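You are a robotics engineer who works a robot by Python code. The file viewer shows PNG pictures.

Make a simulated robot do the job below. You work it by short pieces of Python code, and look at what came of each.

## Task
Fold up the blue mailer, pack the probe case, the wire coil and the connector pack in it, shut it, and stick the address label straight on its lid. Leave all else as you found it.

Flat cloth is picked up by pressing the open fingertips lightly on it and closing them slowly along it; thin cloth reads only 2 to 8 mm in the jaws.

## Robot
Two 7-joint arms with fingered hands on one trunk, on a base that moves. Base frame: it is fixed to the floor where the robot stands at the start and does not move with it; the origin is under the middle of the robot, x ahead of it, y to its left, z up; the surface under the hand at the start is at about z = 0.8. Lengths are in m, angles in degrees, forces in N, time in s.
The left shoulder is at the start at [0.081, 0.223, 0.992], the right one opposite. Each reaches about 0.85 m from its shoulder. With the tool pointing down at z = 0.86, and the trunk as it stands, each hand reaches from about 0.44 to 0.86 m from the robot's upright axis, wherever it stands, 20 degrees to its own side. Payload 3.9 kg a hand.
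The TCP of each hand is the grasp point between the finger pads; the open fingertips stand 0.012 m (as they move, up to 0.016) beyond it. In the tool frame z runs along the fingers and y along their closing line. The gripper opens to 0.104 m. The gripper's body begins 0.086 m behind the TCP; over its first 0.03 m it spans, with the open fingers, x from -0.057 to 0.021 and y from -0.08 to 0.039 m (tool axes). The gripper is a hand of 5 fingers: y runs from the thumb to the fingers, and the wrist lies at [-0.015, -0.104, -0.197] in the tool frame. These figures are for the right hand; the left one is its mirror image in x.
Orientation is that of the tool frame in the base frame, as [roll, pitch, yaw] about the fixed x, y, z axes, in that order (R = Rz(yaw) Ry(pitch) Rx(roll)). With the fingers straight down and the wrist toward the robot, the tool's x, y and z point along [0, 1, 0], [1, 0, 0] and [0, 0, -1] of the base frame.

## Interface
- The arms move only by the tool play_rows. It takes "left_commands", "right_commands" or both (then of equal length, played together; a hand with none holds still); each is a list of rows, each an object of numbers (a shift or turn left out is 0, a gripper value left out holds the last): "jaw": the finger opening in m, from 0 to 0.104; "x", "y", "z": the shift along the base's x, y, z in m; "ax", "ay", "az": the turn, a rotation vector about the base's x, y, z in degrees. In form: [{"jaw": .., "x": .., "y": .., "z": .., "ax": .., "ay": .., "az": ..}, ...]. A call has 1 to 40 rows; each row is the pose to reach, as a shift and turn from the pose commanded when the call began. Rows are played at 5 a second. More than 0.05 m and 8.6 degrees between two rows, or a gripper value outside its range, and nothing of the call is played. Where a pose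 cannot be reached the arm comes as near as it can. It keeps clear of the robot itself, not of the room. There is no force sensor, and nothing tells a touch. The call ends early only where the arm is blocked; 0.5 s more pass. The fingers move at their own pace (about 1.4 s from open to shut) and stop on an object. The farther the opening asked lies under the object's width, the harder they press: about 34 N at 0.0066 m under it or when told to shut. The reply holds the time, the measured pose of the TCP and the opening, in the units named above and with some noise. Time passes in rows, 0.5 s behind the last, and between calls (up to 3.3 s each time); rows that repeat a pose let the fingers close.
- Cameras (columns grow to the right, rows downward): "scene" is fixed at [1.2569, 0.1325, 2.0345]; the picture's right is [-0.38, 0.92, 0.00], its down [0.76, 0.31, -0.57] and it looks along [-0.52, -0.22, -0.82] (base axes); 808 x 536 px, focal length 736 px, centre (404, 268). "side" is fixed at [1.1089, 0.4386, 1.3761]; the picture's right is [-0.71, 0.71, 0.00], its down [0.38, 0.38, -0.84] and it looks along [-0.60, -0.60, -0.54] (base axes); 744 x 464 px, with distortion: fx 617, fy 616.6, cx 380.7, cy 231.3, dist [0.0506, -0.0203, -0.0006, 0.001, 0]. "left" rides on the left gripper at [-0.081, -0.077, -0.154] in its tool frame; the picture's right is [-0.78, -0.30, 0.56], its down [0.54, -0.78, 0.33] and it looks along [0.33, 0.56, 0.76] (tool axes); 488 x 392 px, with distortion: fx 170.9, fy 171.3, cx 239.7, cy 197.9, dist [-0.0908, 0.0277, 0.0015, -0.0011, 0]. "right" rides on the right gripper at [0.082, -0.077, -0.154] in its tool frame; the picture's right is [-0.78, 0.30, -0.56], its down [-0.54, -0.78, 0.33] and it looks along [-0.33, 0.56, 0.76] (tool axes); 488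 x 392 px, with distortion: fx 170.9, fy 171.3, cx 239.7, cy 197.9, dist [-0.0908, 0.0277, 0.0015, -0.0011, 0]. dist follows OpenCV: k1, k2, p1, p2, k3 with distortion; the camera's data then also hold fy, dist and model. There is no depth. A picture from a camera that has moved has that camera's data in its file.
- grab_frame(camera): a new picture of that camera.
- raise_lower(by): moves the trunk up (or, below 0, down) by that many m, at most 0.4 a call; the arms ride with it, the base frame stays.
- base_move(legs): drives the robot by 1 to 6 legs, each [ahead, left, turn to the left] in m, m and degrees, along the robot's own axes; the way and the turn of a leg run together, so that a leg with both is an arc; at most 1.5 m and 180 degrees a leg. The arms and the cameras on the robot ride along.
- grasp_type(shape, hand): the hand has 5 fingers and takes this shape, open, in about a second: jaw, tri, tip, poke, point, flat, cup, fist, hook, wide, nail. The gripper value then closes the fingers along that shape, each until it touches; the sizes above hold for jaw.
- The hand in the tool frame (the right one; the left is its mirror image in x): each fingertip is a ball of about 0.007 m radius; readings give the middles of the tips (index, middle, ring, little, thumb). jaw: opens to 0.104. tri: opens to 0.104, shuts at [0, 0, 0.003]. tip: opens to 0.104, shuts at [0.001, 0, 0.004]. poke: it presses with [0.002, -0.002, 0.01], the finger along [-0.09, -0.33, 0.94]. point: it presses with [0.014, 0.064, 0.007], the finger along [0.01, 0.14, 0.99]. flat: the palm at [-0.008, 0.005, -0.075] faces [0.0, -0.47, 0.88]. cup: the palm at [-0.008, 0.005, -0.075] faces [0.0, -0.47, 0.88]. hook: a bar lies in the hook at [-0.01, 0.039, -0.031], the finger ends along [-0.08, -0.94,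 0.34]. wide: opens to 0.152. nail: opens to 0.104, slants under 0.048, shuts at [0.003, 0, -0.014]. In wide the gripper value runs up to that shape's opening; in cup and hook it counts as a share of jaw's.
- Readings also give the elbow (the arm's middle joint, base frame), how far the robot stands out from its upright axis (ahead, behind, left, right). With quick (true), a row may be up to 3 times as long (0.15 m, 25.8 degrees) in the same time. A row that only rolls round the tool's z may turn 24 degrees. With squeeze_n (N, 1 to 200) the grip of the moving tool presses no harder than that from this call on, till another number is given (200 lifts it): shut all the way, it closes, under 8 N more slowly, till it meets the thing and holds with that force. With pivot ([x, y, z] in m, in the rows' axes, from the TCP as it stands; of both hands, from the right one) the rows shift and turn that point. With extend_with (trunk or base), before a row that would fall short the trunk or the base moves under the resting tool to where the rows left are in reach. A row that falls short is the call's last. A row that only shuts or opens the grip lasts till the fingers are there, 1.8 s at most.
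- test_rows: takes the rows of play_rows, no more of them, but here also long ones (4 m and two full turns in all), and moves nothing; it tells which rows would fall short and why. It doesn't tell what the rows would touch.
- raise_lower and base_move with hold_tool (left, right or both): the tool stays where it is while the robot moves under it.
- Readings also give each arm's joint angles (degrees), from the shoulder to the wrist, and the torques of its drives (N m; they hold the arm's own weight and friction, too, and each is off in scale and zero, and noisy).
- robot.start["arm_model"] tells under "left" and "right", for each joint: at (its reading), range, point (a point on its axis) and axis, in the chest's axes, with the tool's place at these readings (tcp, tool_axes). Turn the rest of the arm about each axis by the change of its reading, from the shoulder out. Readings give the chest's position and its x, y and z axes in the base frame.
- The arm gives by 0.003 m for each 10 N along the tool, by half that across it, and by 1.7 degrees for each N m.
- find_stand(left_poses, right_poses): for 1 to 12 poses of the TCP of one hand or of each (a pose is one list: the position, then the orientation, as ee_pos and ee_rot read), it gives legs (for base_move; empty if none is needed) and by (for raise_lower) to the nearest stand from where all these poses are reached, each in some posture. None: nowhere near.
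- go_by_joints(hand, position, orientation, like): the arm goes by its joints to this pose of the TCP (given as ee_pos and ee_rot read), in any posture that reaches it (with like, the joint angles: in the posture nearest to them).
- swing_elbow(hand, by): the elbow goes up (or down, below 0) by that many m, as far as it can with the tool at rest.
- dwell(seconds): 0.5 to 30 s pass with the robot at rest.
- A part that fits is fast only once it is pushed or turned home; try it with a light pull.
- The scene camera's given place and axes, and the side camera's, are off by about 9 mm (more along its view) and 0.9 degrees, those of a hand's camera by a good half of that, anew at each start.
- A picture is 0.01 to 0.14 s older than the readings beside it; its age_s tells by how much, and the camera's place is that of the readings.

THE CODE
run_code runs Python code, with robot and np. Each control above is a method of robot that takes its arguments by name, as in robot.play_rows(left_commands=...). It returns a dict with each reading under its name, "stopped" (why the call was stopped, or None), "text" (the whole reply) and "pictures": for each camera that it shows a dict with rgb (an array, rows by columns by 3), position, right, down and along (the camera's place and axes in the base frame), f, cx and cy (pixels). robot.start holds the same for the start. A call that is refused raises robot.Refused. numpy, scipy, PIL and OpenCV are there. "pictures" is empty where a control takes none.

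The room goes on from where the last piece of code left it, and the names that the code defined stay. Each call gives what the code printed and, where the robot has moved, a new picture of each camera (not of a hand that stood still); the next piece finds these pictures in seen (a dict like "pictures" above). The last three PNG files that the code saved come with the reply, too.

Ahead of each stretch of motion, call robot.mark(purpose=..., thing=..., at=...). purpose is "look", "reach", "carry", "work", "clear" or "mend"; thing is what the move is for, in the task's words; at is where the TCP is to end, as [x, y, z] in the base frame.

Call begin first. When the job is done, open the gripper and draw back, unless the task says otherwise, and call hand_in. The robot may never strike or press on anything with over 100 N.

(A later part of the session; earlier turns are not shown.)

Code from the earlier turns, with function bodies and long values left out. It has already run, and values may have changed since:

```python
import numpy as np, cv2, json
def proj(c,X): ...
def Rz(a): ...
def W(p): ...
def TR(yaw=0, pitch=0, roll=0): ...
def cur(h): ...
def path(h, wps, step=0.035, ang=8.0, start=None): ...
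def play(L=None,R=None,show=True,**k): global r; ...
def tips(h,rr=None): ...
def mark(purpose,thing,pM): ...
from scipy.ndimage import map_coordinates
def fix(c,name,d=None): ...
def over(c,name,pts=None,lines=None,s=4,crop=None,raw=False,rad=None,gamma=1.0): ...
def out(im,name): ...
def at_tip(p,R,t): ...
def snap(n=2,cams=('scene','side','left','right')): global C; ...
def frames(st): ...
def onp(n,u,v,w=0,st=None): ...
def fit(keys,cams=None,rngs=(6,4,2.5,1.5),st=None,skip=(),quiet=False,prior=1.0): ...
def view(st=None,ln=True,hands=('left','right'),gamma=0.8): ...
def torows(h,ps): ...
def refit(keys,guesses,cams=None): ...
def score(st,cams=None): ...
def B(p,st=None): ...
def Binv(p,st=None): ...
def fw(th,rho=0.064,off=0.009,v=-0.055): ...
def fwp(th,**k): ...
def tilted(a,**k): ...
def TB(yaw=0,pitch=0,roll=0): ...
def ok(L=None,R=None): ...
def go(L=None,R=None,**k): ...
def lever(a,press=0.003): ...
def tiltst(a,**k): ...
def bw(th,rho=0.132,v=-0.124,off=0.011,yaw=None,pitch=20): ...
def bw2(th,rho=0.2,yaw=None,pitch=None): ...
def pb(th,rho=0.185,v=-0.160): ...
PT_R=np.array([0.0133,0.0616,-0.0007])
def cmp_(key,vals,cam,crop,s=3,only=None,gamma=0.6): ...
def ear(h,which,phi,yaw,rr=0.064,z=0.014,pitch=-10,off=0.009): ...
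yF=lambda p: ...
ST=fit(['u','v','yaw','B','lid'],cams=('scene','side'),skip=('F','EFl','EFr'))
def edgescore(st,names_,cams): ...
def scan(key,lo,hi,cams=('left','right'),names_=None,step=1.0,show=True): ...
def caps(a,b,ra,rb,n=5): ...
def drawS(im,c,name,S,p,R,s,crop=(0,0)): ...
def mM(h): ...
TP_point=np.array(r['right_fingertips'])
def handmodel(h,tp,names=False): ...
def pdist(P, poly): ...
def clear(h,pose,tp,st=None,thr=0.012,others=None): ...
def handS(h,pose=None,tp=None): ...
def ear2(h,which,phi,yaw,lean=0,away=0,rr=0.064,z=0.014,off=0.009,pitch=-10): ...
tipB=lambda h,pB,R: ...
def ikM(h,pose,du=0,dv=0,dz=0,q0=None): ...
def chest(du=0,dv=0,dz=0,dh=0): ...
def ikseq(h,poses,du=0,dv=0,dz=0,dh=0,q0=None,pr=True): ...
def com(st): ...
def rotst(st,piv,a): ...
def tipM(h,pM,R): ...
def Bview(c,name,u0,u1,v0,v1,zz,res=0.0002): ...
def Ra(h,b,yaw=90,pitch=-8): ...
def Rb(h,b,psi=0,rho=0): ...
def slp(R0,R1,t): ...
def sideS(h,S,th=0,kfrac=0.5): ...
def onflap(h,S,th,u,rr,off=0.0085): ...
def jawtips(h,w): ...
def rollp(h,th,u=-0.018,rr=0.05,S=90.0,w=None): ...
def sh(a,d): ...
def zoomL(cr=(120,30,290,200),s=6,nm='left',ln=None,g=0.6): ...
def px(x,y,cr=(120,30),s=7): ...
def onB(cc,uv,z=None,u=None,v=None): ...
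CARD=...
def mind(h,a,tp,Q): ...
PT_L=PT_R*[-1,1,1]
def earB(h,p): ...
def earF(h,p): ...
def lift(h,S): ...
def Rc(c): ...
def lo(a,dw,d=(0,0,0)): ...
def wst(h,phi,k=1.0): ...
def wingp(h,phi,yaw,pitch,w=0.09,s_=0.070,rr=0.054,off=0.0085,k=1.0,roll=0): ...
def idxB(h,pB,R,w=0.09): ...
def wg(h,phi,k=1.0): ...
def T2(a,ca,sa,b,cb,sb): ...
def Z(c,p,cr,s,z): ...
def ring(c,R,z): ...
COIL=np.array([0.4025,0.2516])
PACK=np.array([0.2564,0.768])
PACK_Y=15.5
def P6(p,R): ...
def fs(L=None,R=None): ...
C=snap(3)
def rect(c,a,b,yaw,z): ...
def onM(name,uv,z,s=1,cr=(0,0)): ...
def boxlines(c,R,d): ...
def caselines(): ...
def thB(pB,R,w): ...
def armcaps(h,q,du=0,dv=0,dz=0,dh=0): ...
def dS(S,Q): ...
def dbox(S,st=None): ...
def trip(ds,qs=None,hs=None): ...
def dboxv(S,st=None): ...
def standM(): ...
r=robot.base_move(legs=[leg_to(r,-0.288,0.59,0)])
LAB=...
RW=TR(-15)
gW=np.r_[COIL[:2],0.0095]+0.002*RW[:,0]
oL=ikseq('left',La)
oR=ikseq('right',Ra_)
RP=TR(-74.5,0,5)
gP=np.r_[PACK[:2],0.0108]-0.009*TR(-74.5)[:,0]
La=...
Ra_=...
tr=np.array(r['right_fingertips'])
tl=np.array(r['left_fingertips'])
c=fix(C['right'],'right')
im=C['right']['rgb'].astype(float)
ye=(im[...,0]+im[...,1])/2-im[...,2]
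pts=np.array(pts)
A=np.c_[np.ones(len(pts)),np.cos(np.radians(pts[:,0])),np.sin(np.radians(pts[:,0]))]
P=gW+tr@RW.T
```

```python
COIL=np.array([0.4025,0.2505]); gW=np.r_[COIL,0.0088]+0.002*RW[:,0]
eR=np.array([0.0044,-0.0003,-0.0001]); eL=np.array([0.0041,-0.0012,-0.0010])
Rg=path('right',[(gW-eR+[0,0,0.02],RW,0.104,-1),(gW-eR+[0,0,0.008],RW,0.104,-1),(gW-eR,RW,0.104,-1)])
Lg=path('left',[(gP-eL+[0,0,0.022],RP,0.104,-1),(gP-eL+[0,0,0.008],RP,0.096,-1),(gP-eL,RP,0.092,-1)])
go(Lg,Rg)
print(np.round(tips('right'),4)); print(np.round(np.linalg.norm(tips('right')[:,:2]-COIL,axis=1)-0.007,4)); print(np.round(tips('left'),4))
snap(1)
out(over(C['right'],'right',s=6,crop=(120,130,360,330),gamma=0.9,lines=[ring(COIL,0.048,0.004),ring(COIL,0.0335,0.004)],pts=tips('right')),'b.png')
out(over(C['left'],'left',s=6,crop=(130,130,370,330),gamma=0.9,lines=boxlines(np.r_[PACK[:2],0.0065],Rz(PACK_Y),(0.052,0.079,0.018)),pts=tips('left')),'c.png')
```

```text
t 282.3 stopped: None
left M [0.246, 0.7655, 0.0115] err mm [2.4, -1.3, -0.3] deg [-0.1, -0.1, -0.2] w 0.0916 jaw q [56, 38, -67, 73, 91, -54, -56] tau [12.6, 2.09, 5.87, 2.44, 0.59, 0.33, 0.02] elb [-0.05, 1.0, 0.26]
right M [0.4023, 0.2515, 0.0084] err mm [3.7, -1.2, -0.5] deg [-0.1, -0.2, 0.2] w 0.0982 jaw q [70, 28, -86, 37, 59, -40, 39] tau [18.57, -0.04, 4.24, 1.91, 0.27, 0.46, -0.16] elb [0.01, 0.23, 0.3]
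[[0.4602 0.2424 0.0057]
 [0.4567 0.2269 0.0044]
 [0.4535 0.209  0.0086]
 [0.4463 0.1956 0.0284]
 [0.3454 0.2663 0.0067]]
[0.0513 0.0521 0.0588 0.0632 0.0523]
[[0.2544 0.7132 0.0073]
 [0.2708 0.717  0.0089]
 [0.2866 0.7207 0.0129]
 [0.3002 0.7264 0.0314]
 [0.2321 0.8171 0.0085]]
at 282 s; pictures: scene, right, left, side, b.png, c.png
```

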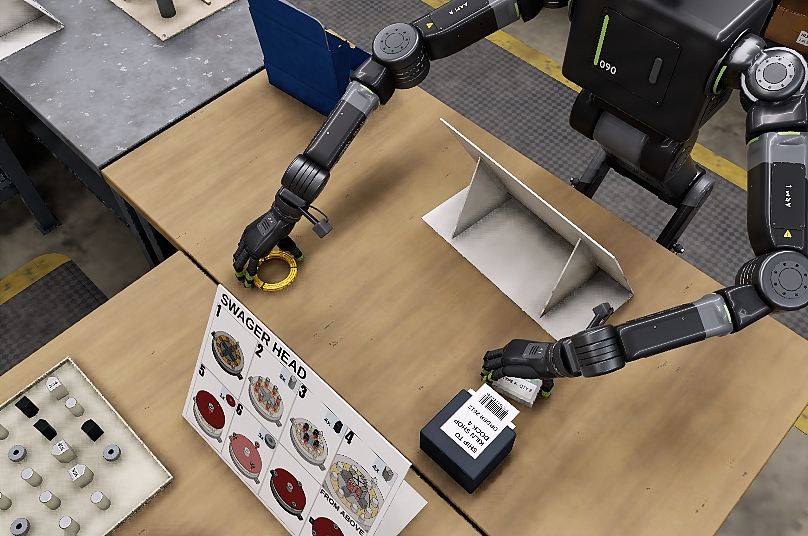

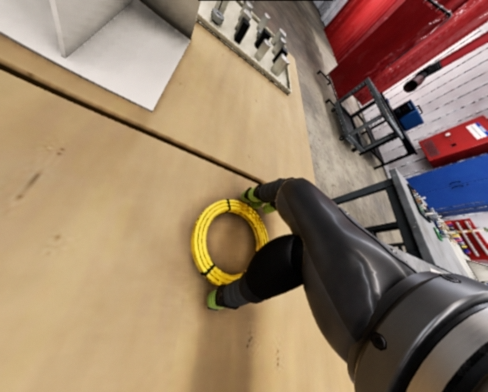

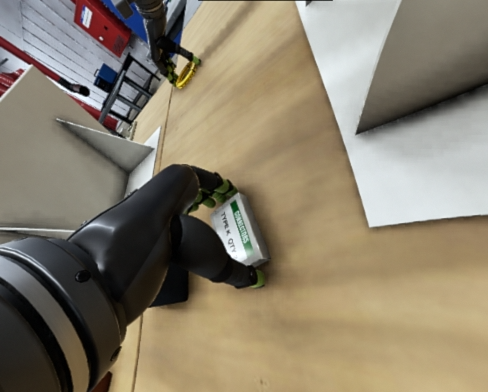

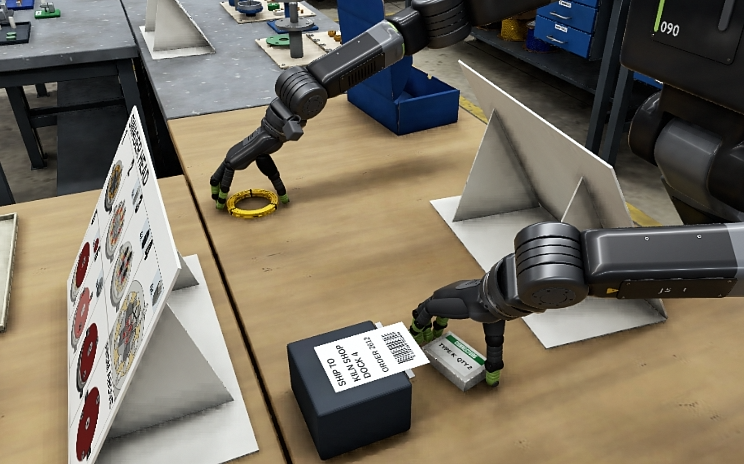

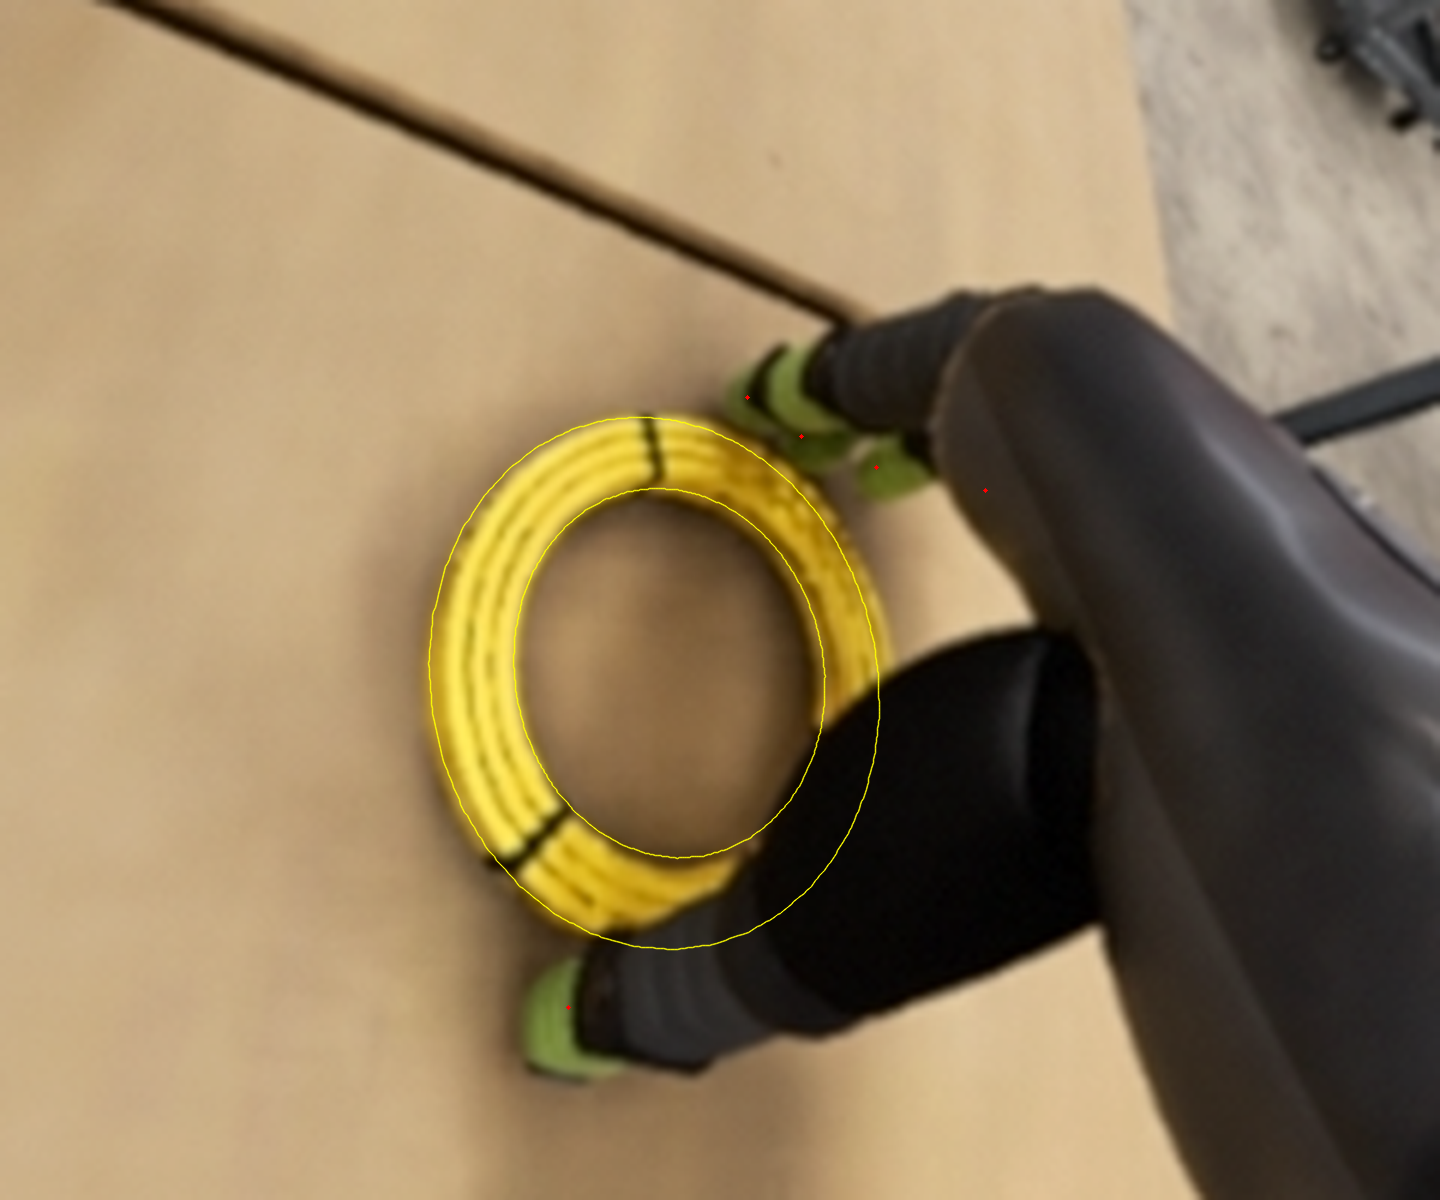

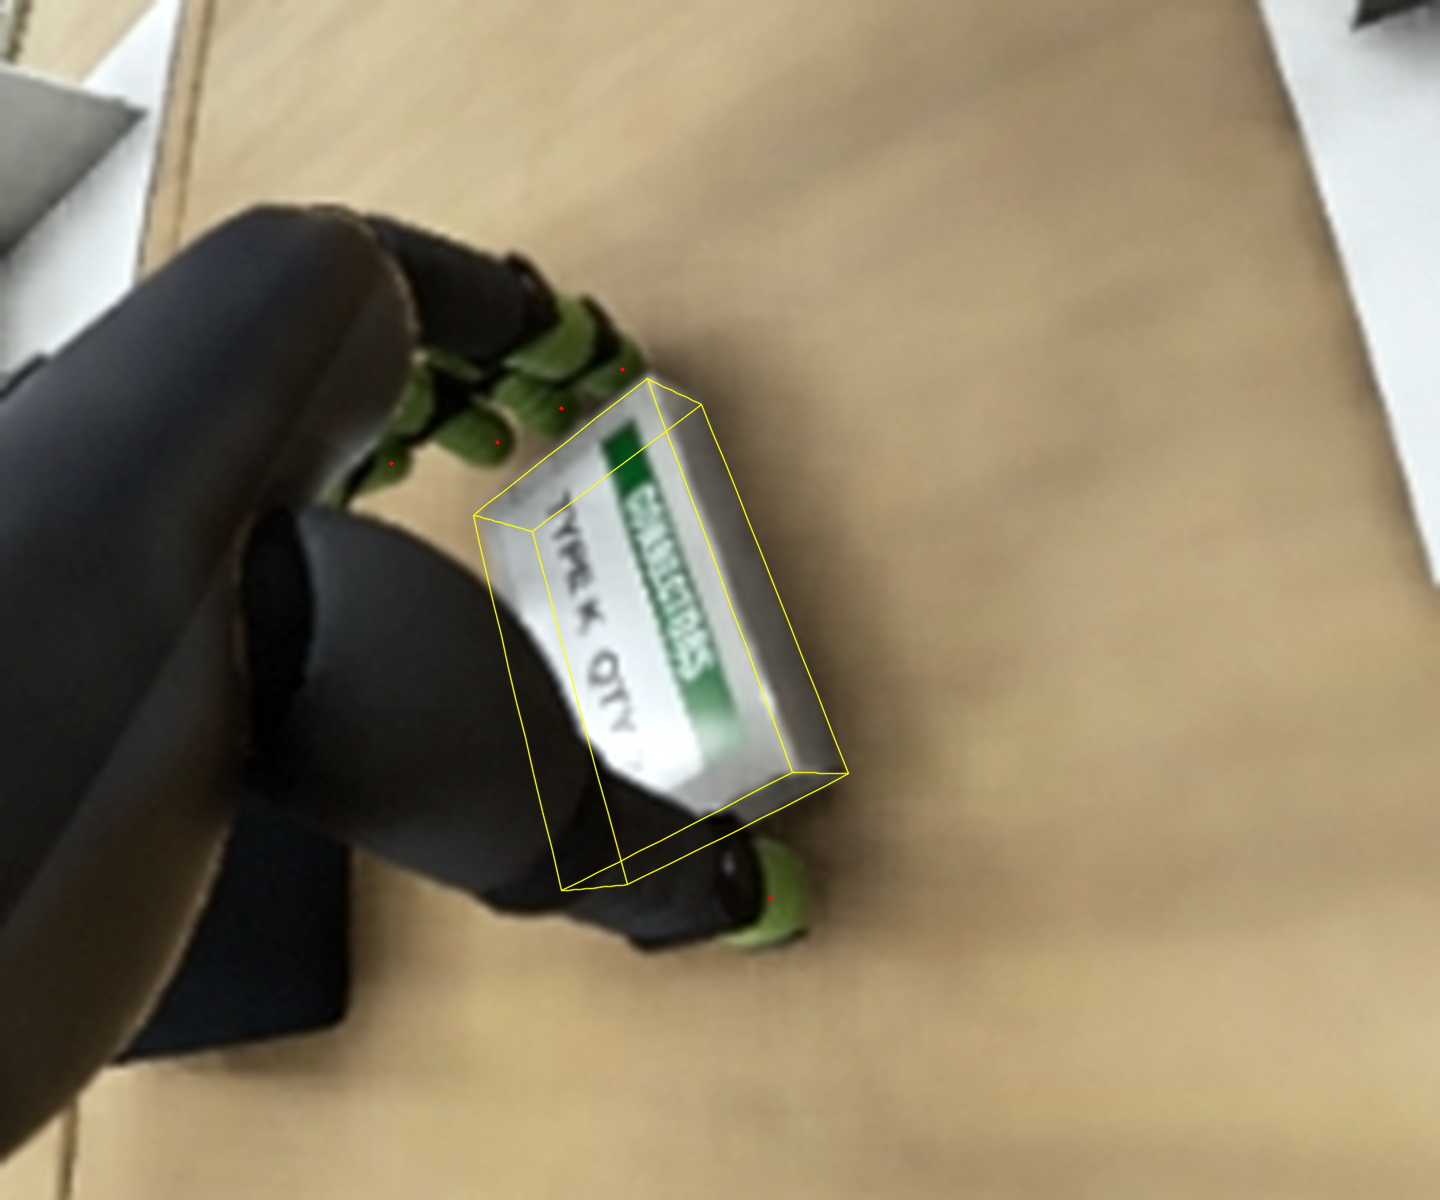

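```python
play(path('left',[(None,None,0.066,-1)]),path('right',[(None,None,0.082,-1)]),squeeze_n=7.5)
print(np.round(r['right_fingertips'],4)); print(np.round(r['left_fingertips'],4))
snap(1)
out(over(C['right'],'right',s=5,crop=(120,130,360,330),gamma=0.9,lines=[ring(COIL,0.048,0.004),ring(COIL,0.0335,0.004)],pts=tips('right')),'b.png')
out(over(C['left'],'left',s=5,crop=(130,130,370,330),gamma=0.9,lines=boxlines(np.r_[PACK[:2],0.0065],Rz(PACK_Y),(0.052,0.079,0.018)),pts=tips('left')),'c.png')
```

```text
t 283.5 stopped: None
left M [0.2475, 0.7646, 0.0137] err mm [3.9, -2.2, 1.9] deg [-0.1, -0.0, -0.2] w 0.0755 jaw q [56, 38, -67, 73, 91, -54, -56] tau [12.69, 2.41, 5.96, 2.83, 0.45, 0.51, 0.09] elb [-0.05, 1.0, 0.26]
right M [0.4027, 0.2516, 0.0083] err mm [4.1, -1.1, -0.6] deg [0.1, -0.1, 0.2] w 0.088 jaw q [70, 28, -86, 37, 60, -40, 39] tau [18.47, 0.43, 3.67, 1.84, 0.32, 0.1, -0.14] elb [0.01, 0.23, 0.3]
[[ 0.0057  0.0523  0.0043]
 [-0.0106  0.0537  0.0044]
 [-0.0273  0.0483 -0.0005]
 [-0.0429  0.0489 -0.0141]
 [ 0.0002 -0.0495  0.003 ]]
[[-0.0063  0.0443  0.0046]
 [ 0.0109  0.0464  0.0046]
 [ 0.0283  0.0461 -0.0004]
 [ 0.0411  0.0427 -0.0125]
 [-0.0006 -0.0451  0.0033]]
at 283 s; pictures: scene, right, left, side, b.png, c.png
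```

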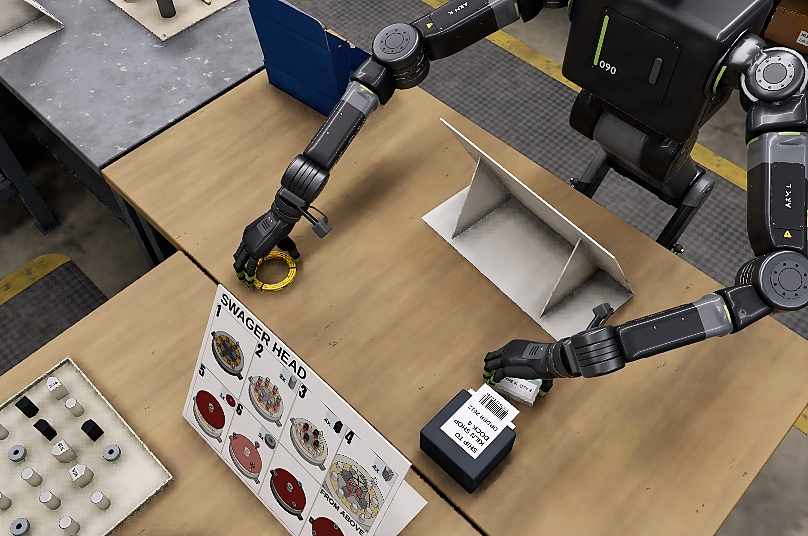

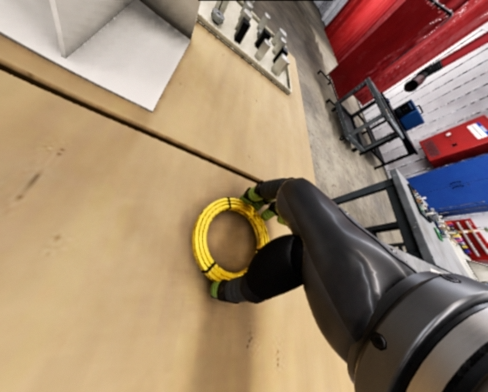

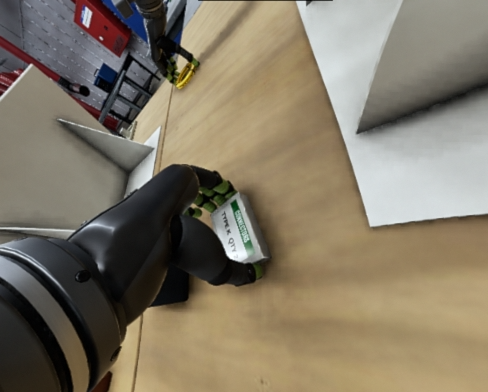

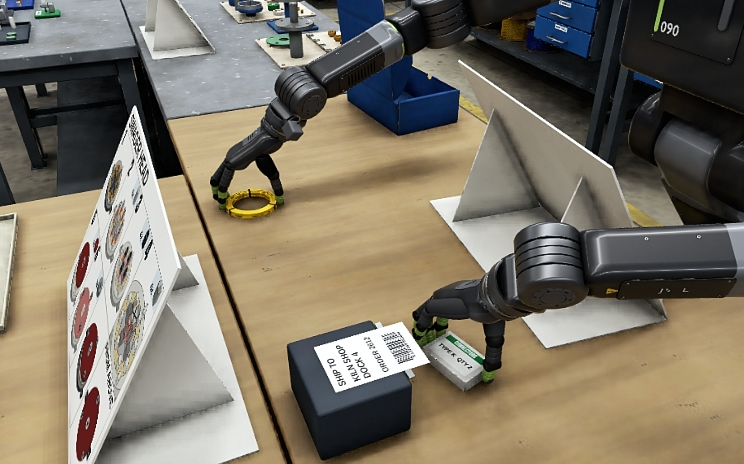

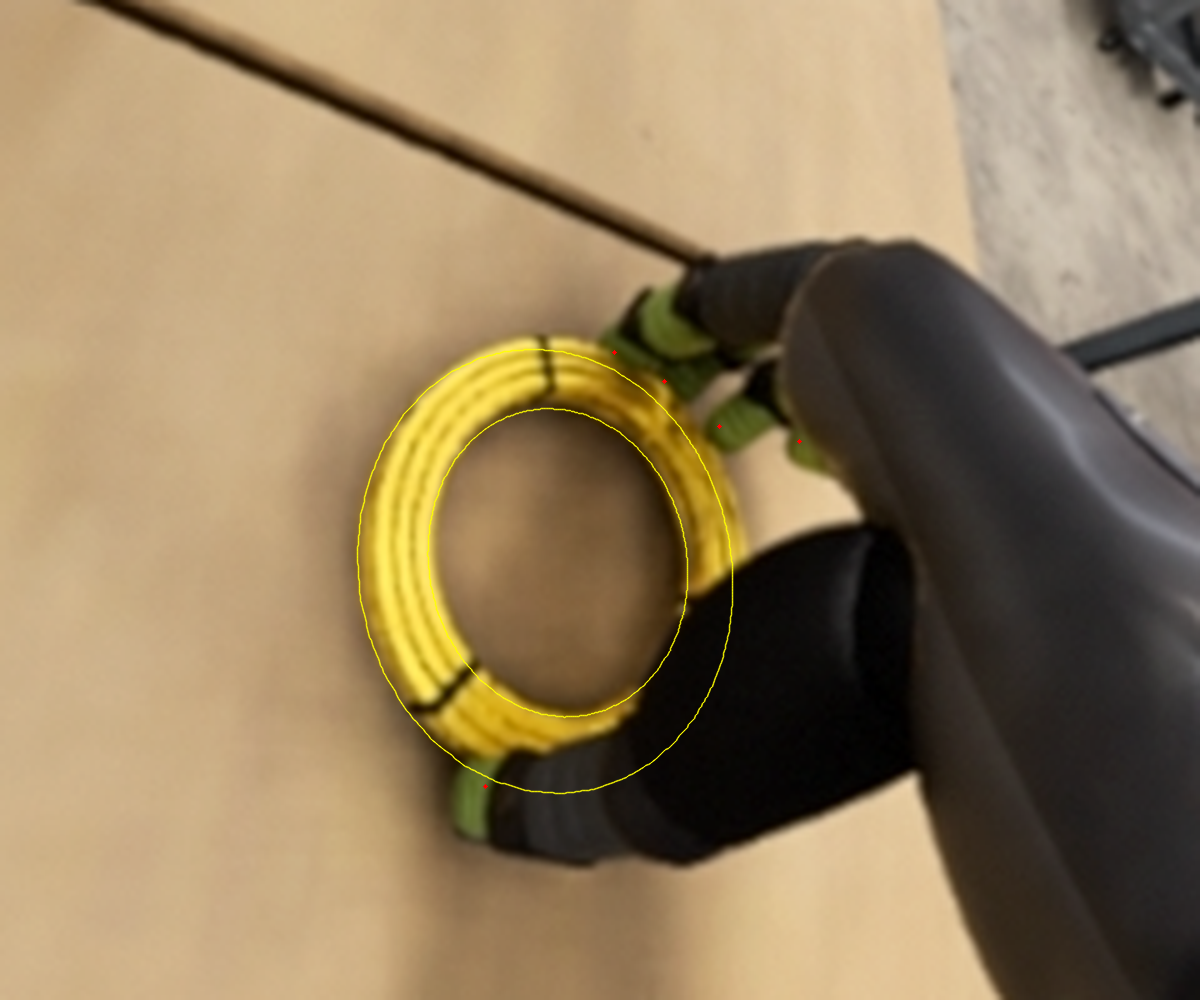

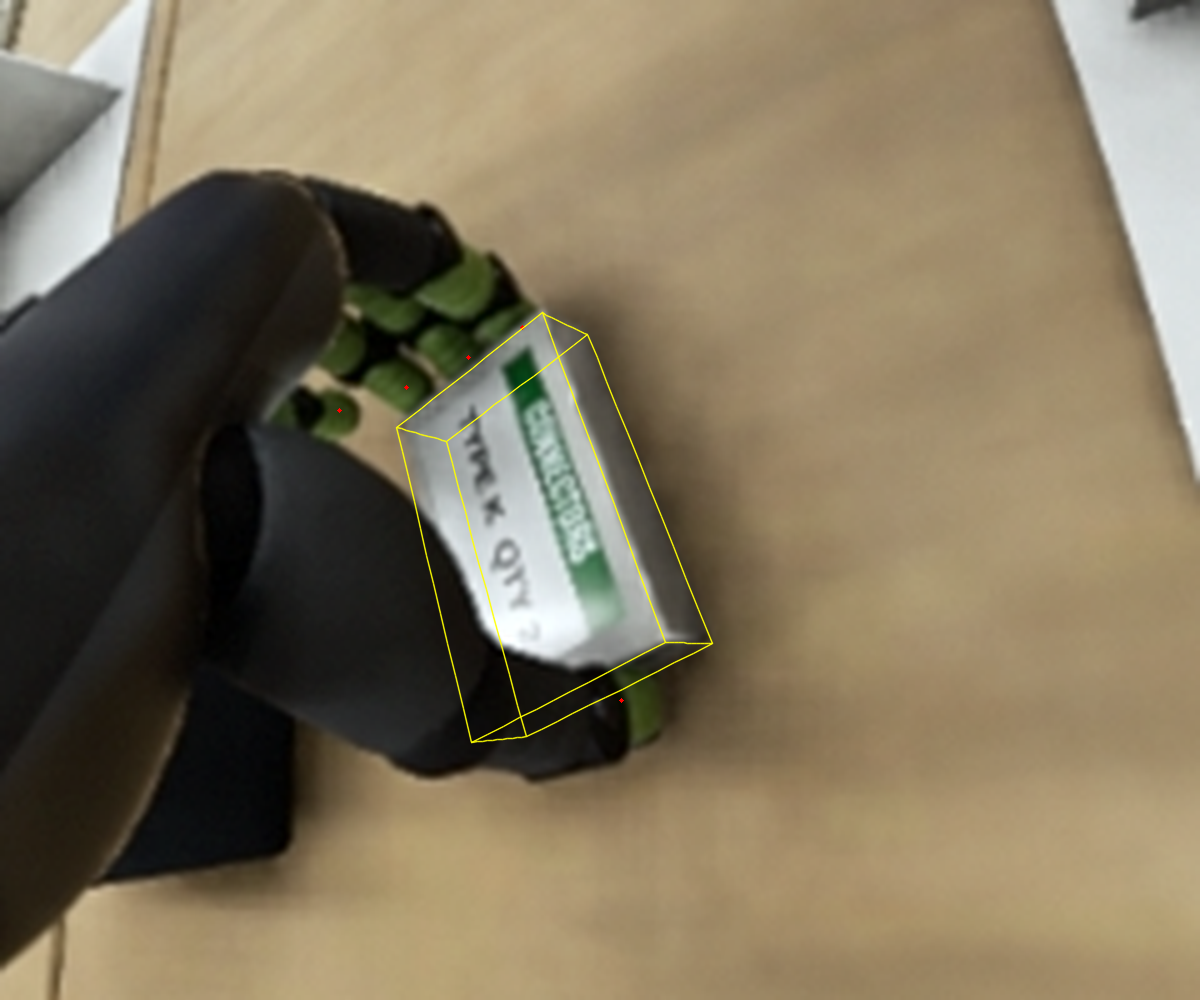

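```python
pL,RL_=mM('left'); pR,RR_=mM('right')
packT=(RL_.T@(np.r_[PACK[:2]+[0.0003,-0.001],0.0065]-pL),RL_.T@Rz(PACK_Y)); DP=(0.052,0.079,0.018)
coilT=(RR_.T@(np.r_[COIL+[0.002,-0.0012],0.0035]-pR),RR_.T)
def packlines(a=None):
    p,R=(a or mM('left'))[:2]; return boxlines(p+R@packT[0],R@packT[1],DP)
def coillines(a=None):
    p,R=(a or mM('right'))[:2]; return [(ring([0,0],rr,0)@(R@coilT[1]).T+p+R@coilT[0]) for rr in(0.0475,0.0335)]
cl=cur('left')[0]; cr=cur('right')[0]
Lb=path('left',[(cl+[0,0,0.008],None,0.062,-1),(cl+[-0.002,0.002,0.022],None,None,-1),(cl+[-0.008,0.022,0.045],None,None,-1),([0.215,0.845,0.085],TR(-72,0,5),None,0.048),([0.175,0.92,0.11],TR(-68,0,5),None,0.048),([0.105,0.94,0.125],TR(-62,0,4),None,0.048)])
Rb_=path('right',[(cr+[0,0,0.008],None,0.074,-1),(cr+[-0.003,0,0.022],None,None,-1),(cr+[-0.02,0.004,0.048],TR(-8),None,-1),([0.30,0.27,0.09],TR(14),None,0.048),([0.21,0.283,0.12],TR(38),None,0.048),([0.115,0.29,0.135],TR(54),None,0.048)])
print(len(Lb),len(Rb_))
oL=ikseq('left',Lb); oR=ikseq('right',Rb_)
print([round(mind('left',a,jawtips('left',0.08),LAB),3) for a in Lb[:6]],'L card',min(mind('left',a,jawtips('left',0.08),CARD) for a in Lb),min(dS(armcaps('left',q[:7]),CARD) for q in oL))
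print('R card',min(mind('right',a,jawtips('right',0.09),CARD) for a in Rb_),'R arm box',[round(dboxv(armcaps('right',q[:7])),3) for q in oR])
mark('carry','wire coil and connector pack',B([-0.018,-0.043,0.012]))
go(Lb,Rb_)
snap(1)
out(over(C['right'],'right',s=3,gamma=0.9,lines=coillines()),'b.png')
out(over(C['left'],'left',s=3,gamma=0.9,lines=packlines()),'c.png')
trip([[-0.06,0],[-0.12,0],[-0.18,0],[-0.26,-0.02],[-0.26,-0.15],[-0.26,-0.3],[-0.26,-0.45],[-0.26,-0.66]])
```

```text
9 12
left max err 0 mm 0.0 deg qmin [50, 39, -67, 74, 91, -60, -57] qmax [59, 82, -60, 107, 107, -51, -50]
right max err 0 mm 0.0 deg qmin [71, 28, -86, 39, 58, -47, -28] qmax [74, 79, -82, 112, 99, -42, 42]
[np.float64(0.023), np.float64(0.023), np.float64(0.027), np.float64(0.039), np.float64(0.053), np.float64(0.083)] L card 0.049903444856039605 0.06817223966730819
R card 0.07068233282577757 R arm box [np.float64(0.12), np.float64(0.11), np.float64(0.089), np.float64(0.072), np.float64(0.062), np.float64(0.057), np.float64(0.054), np.float64(0.056), np.float64(0.058), np.float64(0.064), np.float64(0.07), np.float64(0.079)]
t 287.1 stopped: None
left M [0.1088, 0.9375, 0.1237] err mm [3.8, -2.5, -1.3] deg [0.2, 0.2, -0.2] w 0.077 jaw q [49, 82, -58, 107, 106, -52, -50] tau [6.63, 6.29, 6.86, 1.01, 0.53, 0.59, -0.04] elb [-0.22, 1.14, 0.37]
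right M [0.1178, 0.2898, 0.1345] err mm [2.8, -0.2, -0.5] deg [-0.0, 0.0, 0.2] w 0.0886 jaw q [73, 79, -82, 112, 99, -47, -28] tau [9.55, 2.84, 7.49, 1.41, 0.74, 0.8, -0.13] elb [-0.19, 0.05, 0.38]
[-0.06  0.  ] l arm: Sl 0.788 card 0.166 hand: Sl 0.812 card 0.078 | r arm: T 0.105 card 0.115 hand: T 0.108 card 0.062
[-0.12  0.  ] l arm: Sl 0.804 card 0.188 hand: Sl 0.811 card 0.075 | r arm: T 0.133 card 0.134 hand: T 0.135 card 0.038
[-0.18  0.  ] l arm: Sl 0.824 card 0.219 hand: Sl 0.815 card 0.092 | r arm: Wl 0.169 card 0.165 hand: Wl 0.174 card 0.038
[-0.26 -0.02] l arm: Sl 0.839 card 0.257 hand: Sl 0.803 card 0.120 | r arm: Wl 0.195 card 0.230 hand: Sl 0.175 card 0.092
[-0.26 -0.15] l arm: Sl 0.735 card 0.205 hand: Sl 0.675 card 0.086 | r arm: Wl 0.132 card 0.327 hand: Sl 0.065 card 0.203
[-0.26 -0.3 ] l arm: Sl 0.628 card 0.192 hand: Sl 0.527 card 0.075 | r arm: Wl 0.164 card 0.458 hand: Kl 0.044 card 0.346
[-0.26 -0.45] l arm: Sl 0.493 card 0.181 hand: Sl 0.379 card 0.064 | r arm: Wr 0.153 card 0.598 hand: F 0.045 card 0.494
[-0.26 -0.66] l arm: Wl 0.308 card 0.172 hand: Sl 0.174 card 0.130 | r arm: Sr 0.274 card 0.799 hand: Sr 0.120 card 0.702
at 287 s; pictures: scene, right, left, side, b.png, c.png
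```

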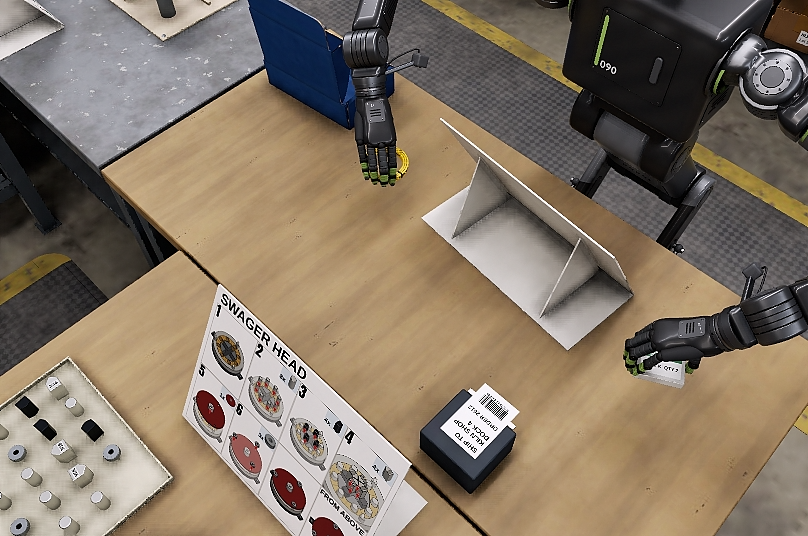

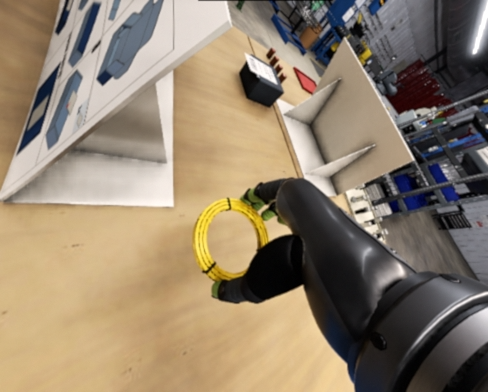

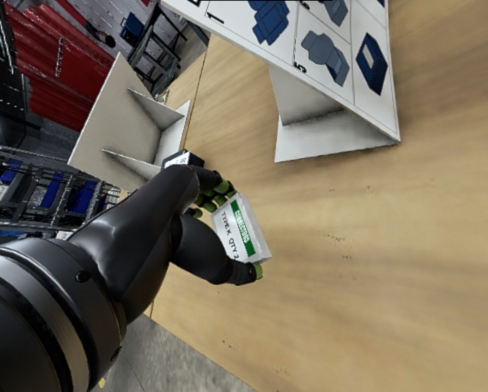

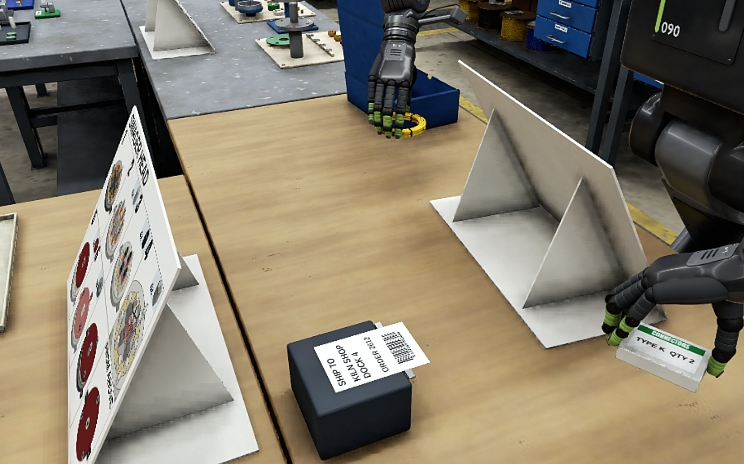

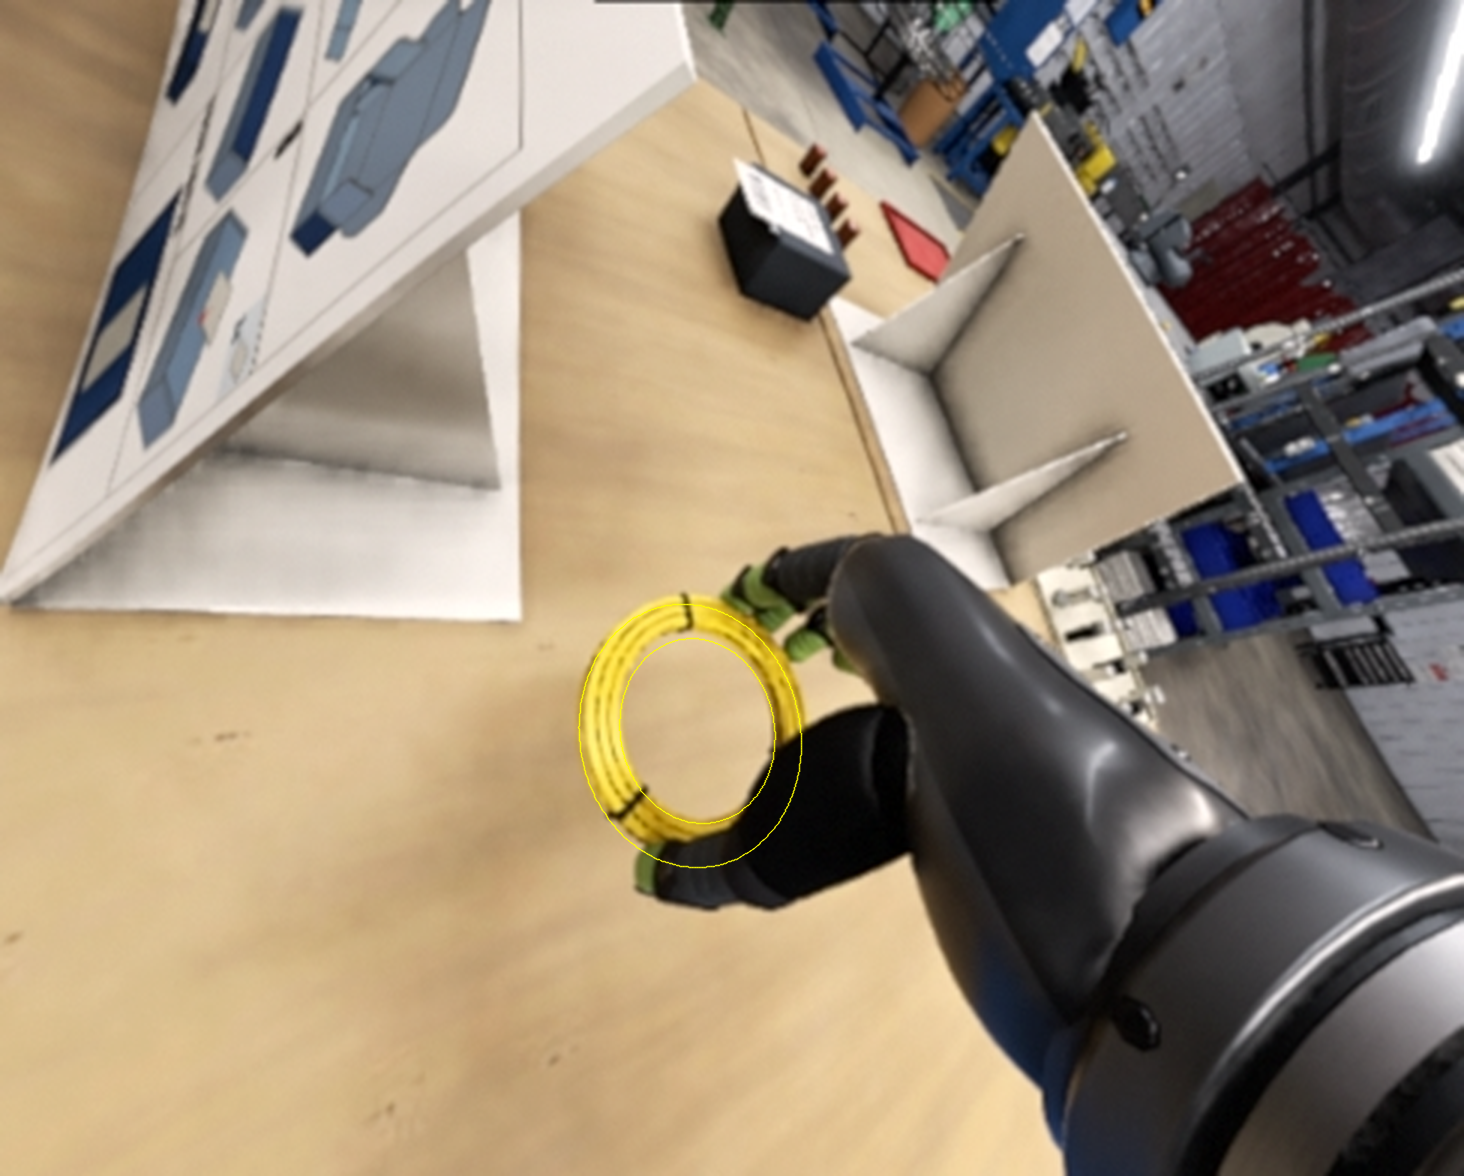

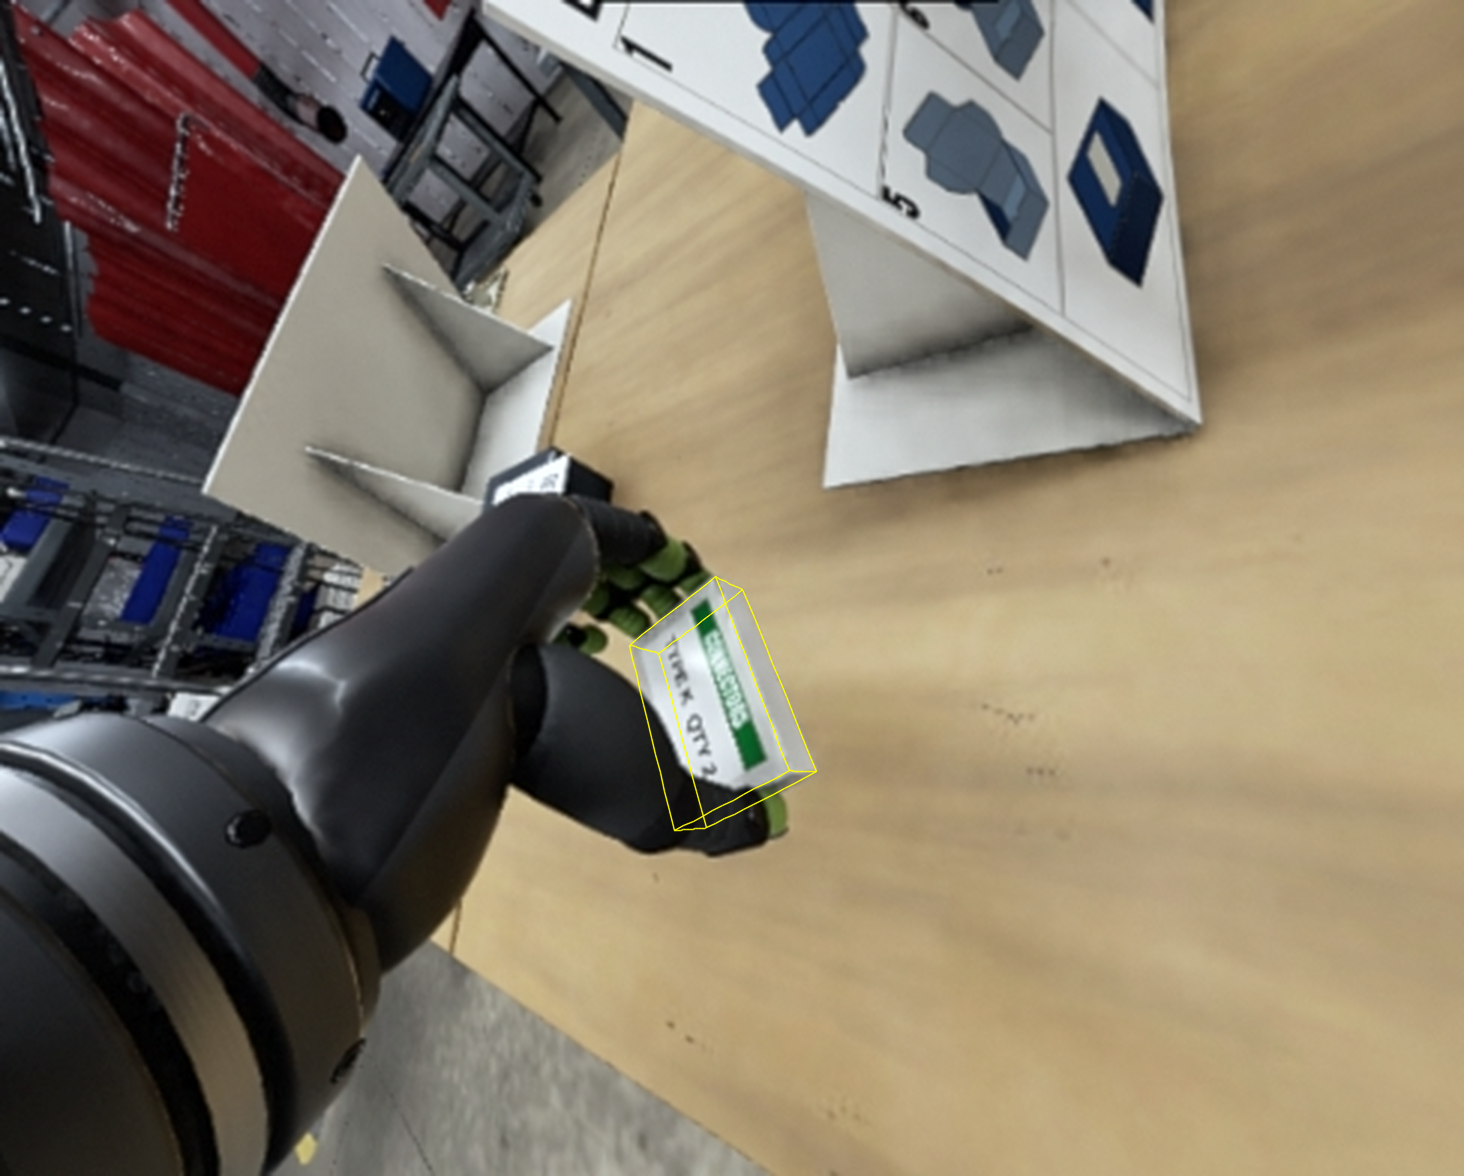

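```python
print(PT_R,PT_L); print(np.round(TP_point,4))
def lidst(th,ph,Bk=None):
    Bk=ST['B'] if Bk is None else Bk
    return {**ST,'B':Bk,'lid':180-Bk-th,'T':ph}
def wallgap(th,ph,Bk=None):
    st=lidst(th,ph,Bk); e=onp('F',-0.159,0,-0.0015,st); R,t=frames(st)['T']; q=R.T@(e-t); return q[2]-0.0015,q[0]-0.318
from scipy.optimize import brentq
for Bk in(85,90):
  for ph in(5,15,30,45,55,65,75,85,90):
    th=brentq(lambda t:wallgap(t,ph,Bk)[0],-3,40); st=lidst(th,ph,Bk)
    print(Bk,ph,'theta %.1f contact s %.3f'%(th,wallgap(th,ph,Bk)[1]),'tip',np.round(Binv(onp('T',0.39,0,0,st)),3),'ball',np.round(Binv(onp('T',0.37,0,-0.0085,st)),3))
```

```text
[ 0.0133  0.0616 -0.0007] [-0.0133  0.0616 -0.0007]
[[ 0.0135  0.062  -0.0007]
 [-0.0096 -0.0064 -0.0581]
 [-0.0248 -0.0106 -0.0627]
 [-0.0369 -0.0104 -0.0669]
 [ 0.0177  0.0312 -0.0268]]
85 5 theta 0.7 contact s 0.016 tip [-0.141  0.     0.075] ball [-0.122  0.     0.085]
85 15 theta 1.7 contact s 0.017 tip [-0.14  -0.     0.066] ball [-0.122 -0.     0.079]
85 30 theta 3.3 contact s 0.019 tip [-0.134  0.     0.055] ball [-0.12   0.     0.072]
85 45 theta 5.4 contact s 0.023 tip [-0.124 -0.     0.047] ball [-0.114  0.     0.067]
85 55 theta 7.4 contact s 0.027 tip [-0.117  0.     0.045] ball [-0.11   0.     0.066]
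85 65 theta 10.2 contact s 0.034 tip [-0.109 -0.     0.047] ball [-0.104 -0.     0.069]
85 75 theta 14.5 contact s 0.045 tip [-0.1   -0.     0.055] ball [-0.098  0.     0.077]
85 85 theta 21.1 contact s 0.064 tip [-0.091  0.     0.071] ball [-0.09   0.     0.092]
85 90 theta 25.7 contact s 0.076 tip [-0.085  0.     0.082] ball [-0.084 -0.     0.104]
90 5 theta 0.4 contact s 0.009 tip [-0.148 -0.     0.074] ball [-0.129 -0.     0.084]
90 15 theta 1.0 contact s 0.010 tip [-0.146 -0.     0.064] ball [-0.129 -0.     0.077]
90 30 theta 2.0 contact s 0.011 tip [-0.14 -0.    0.05] ball [-0.126 -0.     0.067]
90 45 theta 3.4 contact s 0.014 tip [-0.13 -0.    0.04] ball [-0.121 -0.     0.06 ]
90 55 theta 4.7 contact s 0.017 tip [-0.122  0.     0.036] ball [-0.116 -0.     0.057]
90 65 theta 6.7 contact s 0.022 tip [-0.113  0.     0.036] ball [-0.11   0.     0.057]
90 75 theta 10.0 contact s 0.031 tip [-0.105  0.     0.041] ball [-0.104  0.     0.062]
90 85 theta 15.8 contact s 0.047 tip [-0.096 -0.     0.054] ball [-0.097  0.     0.076]
90 90 theta 20.2 contact s 0.059 tip [-0.092 -0.     0.066] ball [-0.093 -0.     0.087]
at 287 s; pictures: none, as the robot has not moved
```

```python
def ballp(th,ph,s,Bk=None,v=0.0,dn=0.0): return onp('T',0.318+s,v,-0.0085+dn,lidst(th,ph,Bk))
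def fingR(th,ph,s,b,rho,Bk=None,v=0.0,dn=0.0): return tipM('right',ballp(th,ph,s,Bk,v,dn),Rb('right',b,0,rho))
S1=[(96,0,0.058,-5,70),(80,4,0.057,-5,62),(60,4,0.056,-3,50),(40,4,0.055,0,38),(20,4,0.054,5,26),(1,5,0.053,12,15)]
S2=[(2.5,30,0.052,28,10),(6,55,0.051,42,5),(12,72,0.05,52,0),(22,88,0.05,56,0),(28,99,0.05,58,0),(21,101,0.05,60,0)]
PP=[fingR(*a) for a in S1+S2]
for a,p in zip(S1+S2,PP): print(a,np.round(Binv(ballp(*a[:3])),3),clear('right',p,TP_point,lidst(a[0],a[1]),thr=0.015))
def dense(h,P): return path(h,[(a[0],a[1],a[2]) for a in P[1:]],start=P[0])
c0=chest()[0]; print(c0)
RCo=TB(76); coilP=[(B([-0.03,-0.043,0.12]),RCo,0.09),(B([-0.018,-0.043,0.012]),RCo,0.09)]
RPk=TB(-80,0,5); packP=[(B([-0.03,0.05,0.12]),RPk,0.09),(B([-0.02,0.05,0.015]),RPk,0.09)]
RH=TB(-90,28); tH=jawtips('left',0.02); hold=(at_tip(B([-0.045,0.129,0.085]),RH,tH[1]),RH,0.02)
RS=TB(-90,0,10); tS=jawtips('left',0.07); back=(at_tip(B([0.097,0.045,0.06]),RS,tS[4]),RS,0.07)
for cu,cv in((-0.50,-0.08),(-0.53,-0.08),(-0.56,-0.08),(-0.53,-0.12),(-0.53,-0.04)):
    du,dv=cu-c0[0],cv-c0[1]; print('chest',cu,cv)
    pr,Rr,_=cur('right'); pl,Rl,_=cur('left'); sf=np.array([du,dv,0])
    o=ikseq('right',dense('right',[(pr+sf,Rr,0.09)]+coilP+[coilP[0],(B([-0.03,-0.06,0.33]),PP[0][1],0.09)]),du,dv); o=ikseq('right',dense('right',[(p[0],p[1],0.09) for p in PP]),du,dv,q0=o[-1,:7]); print('   min |q6| %.0f'%abs(o[:,5]).min())
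    o=ikseq('left',dense('left',[(pl+sf,Rl,0.09)]+packP+[packP[0],hold,(B([0.05,0.06,0.14]),RS,0.07),back]),du,dv)
```

```text
(96, 0, 0.058, -5, 70) [0.12  0.    0.292] ['T:i2 -2']
(80, 4, 0.057, -5, 62) [0.056 0.    0.291] ['T:iT -1']
(60, 4, 0.056, -3, 50) [-0.015  0.     0.266] ['T:iT -1']
(40, 4, 0.055, 0, 38) [-0.072  0.     0.219] ['T:iT -1']
(20, 4, 0.054, 5, 26) [-0.11   0.     0.155] ['T:iT -2']
(1, 5, 0.053, 12, 15) [-0.123 -0.     0.086] ['T:iT -2']
(2.5, 30, 0.052, 28, 10) [-0.119 -0.     0.069] ['T:iT -2']
(6, 55, 0.051, 42, 5) [-0.109  0.     0.062] ['F:iT 15', 'T:iT -2']
(12, 72, 0.05, 52, 0) [-0.098  0.     0.072] ['F:iT 4', 'T:iT -2']
(22, 88, 0.05, 56, 0) [-0.086 -0.     0.095] ['F:iT 9', 'T:iT -2']
(28, 99, 0.05, 58, 0) [-0.075 -0.     0.108] ['T:iT -2']
(21, 101, 0.05, 60, 0) [-0.076  0.     0.087] ['F:iT 5', 'T:iT -1']
[-0.3137  0.5888  0.404 ]
chest -0.5 -0.08
right max err 0 mm 0.0 deg qmin [66, 32, -91, 95, 81, -86, -27] qmax [105, 75, -80, 115, 97, -43, 53]
right max err 0 mm 0.0 deg qmin [58, 25, -104, 94, -17, -81, 6] qmax [101, 47, -81, 140, 87, -55, 41]
   min |q6| 55
left max err 0 mm 0.0 deg qmin [27, 24, -72, 79, 62, -66, -77] qmax [62, 79, -46, 119, 122, -45, -8]
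chest -0.53 -0.08
right max err 0 mm 0.0 deg qmin [66, 31, -89, 88, 84, -84, -33] qmax [105, 74, -82, 113, 97, -44, 48]
right max err 0 mm 0.0 deg qmin [59, 23, -101, 86, -12, -79, 4] qmax [101, 47, -82, 136, 88, -52, 36]
   min |q6| 52
left max err 0 mm 0.0 deg qmin [31, 20, -72, 69, 67, -66, -76] qmax [64, 79, -46, 115, 121, -49, -13]
chest -0.56 -0.08
right max err 0 mm 0.0 deg qmin [67, 29, -87, 80, 86, -83, -40] qmax [106, 74, -83, 112, 97, -47, 44]
right max err 0 mm 0.0 deg qmin [59, 20, -98, 78, -8, -78, 1] qmax [102, 47, -84, 131, 89, -49, 31]
   min |q6| 49
left max err 0 mm 0.0 deg qmin [35, 16, -71, 59, 71, -66, -76] qmax [66, 78, -46, 111, 120, -51, -18]
chest -0.53 -0.12
right max err 0 mm 0.0 deg qmin [67, 24, -90, 86, 81, -85, -29] qmax [105, 74, -82, 113, 96, -44, 51]
right max err 0 mm 0.0 deg qmin [64, 16, -105, 82, -12, -80, 9] qmax [101, 38, -82, 133, 86, -54, 39]
   min |q6| 54
left max err 0 mm 0.0 deg qmin [30, 25, -70, 71, 71, -66, -82] qmax [63, 79, -45, 114, 127, -50, -18]
chest -0.53 -0.04
right max err 0 mm 0.0 deg qmin [66, 37, -88, 90, 86, -84, -39] qmax [105, 74, -82, 112, 97, -45, 45]
right max err 0 mm 0.0 deg qmin [53, 29, -96, 90, -12, -79, -1] qmax [101, 56, -82, 137, 89, -46, 33]
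   min |q6| 46
left max err 0 mm 0.0 deg qmin [32, 15, -73, 66, 63, -65, -70] qmax [65, 79, -48, 115, 115, -47, -8]
at 287 s; pictures: none, as the robot has not moved
```

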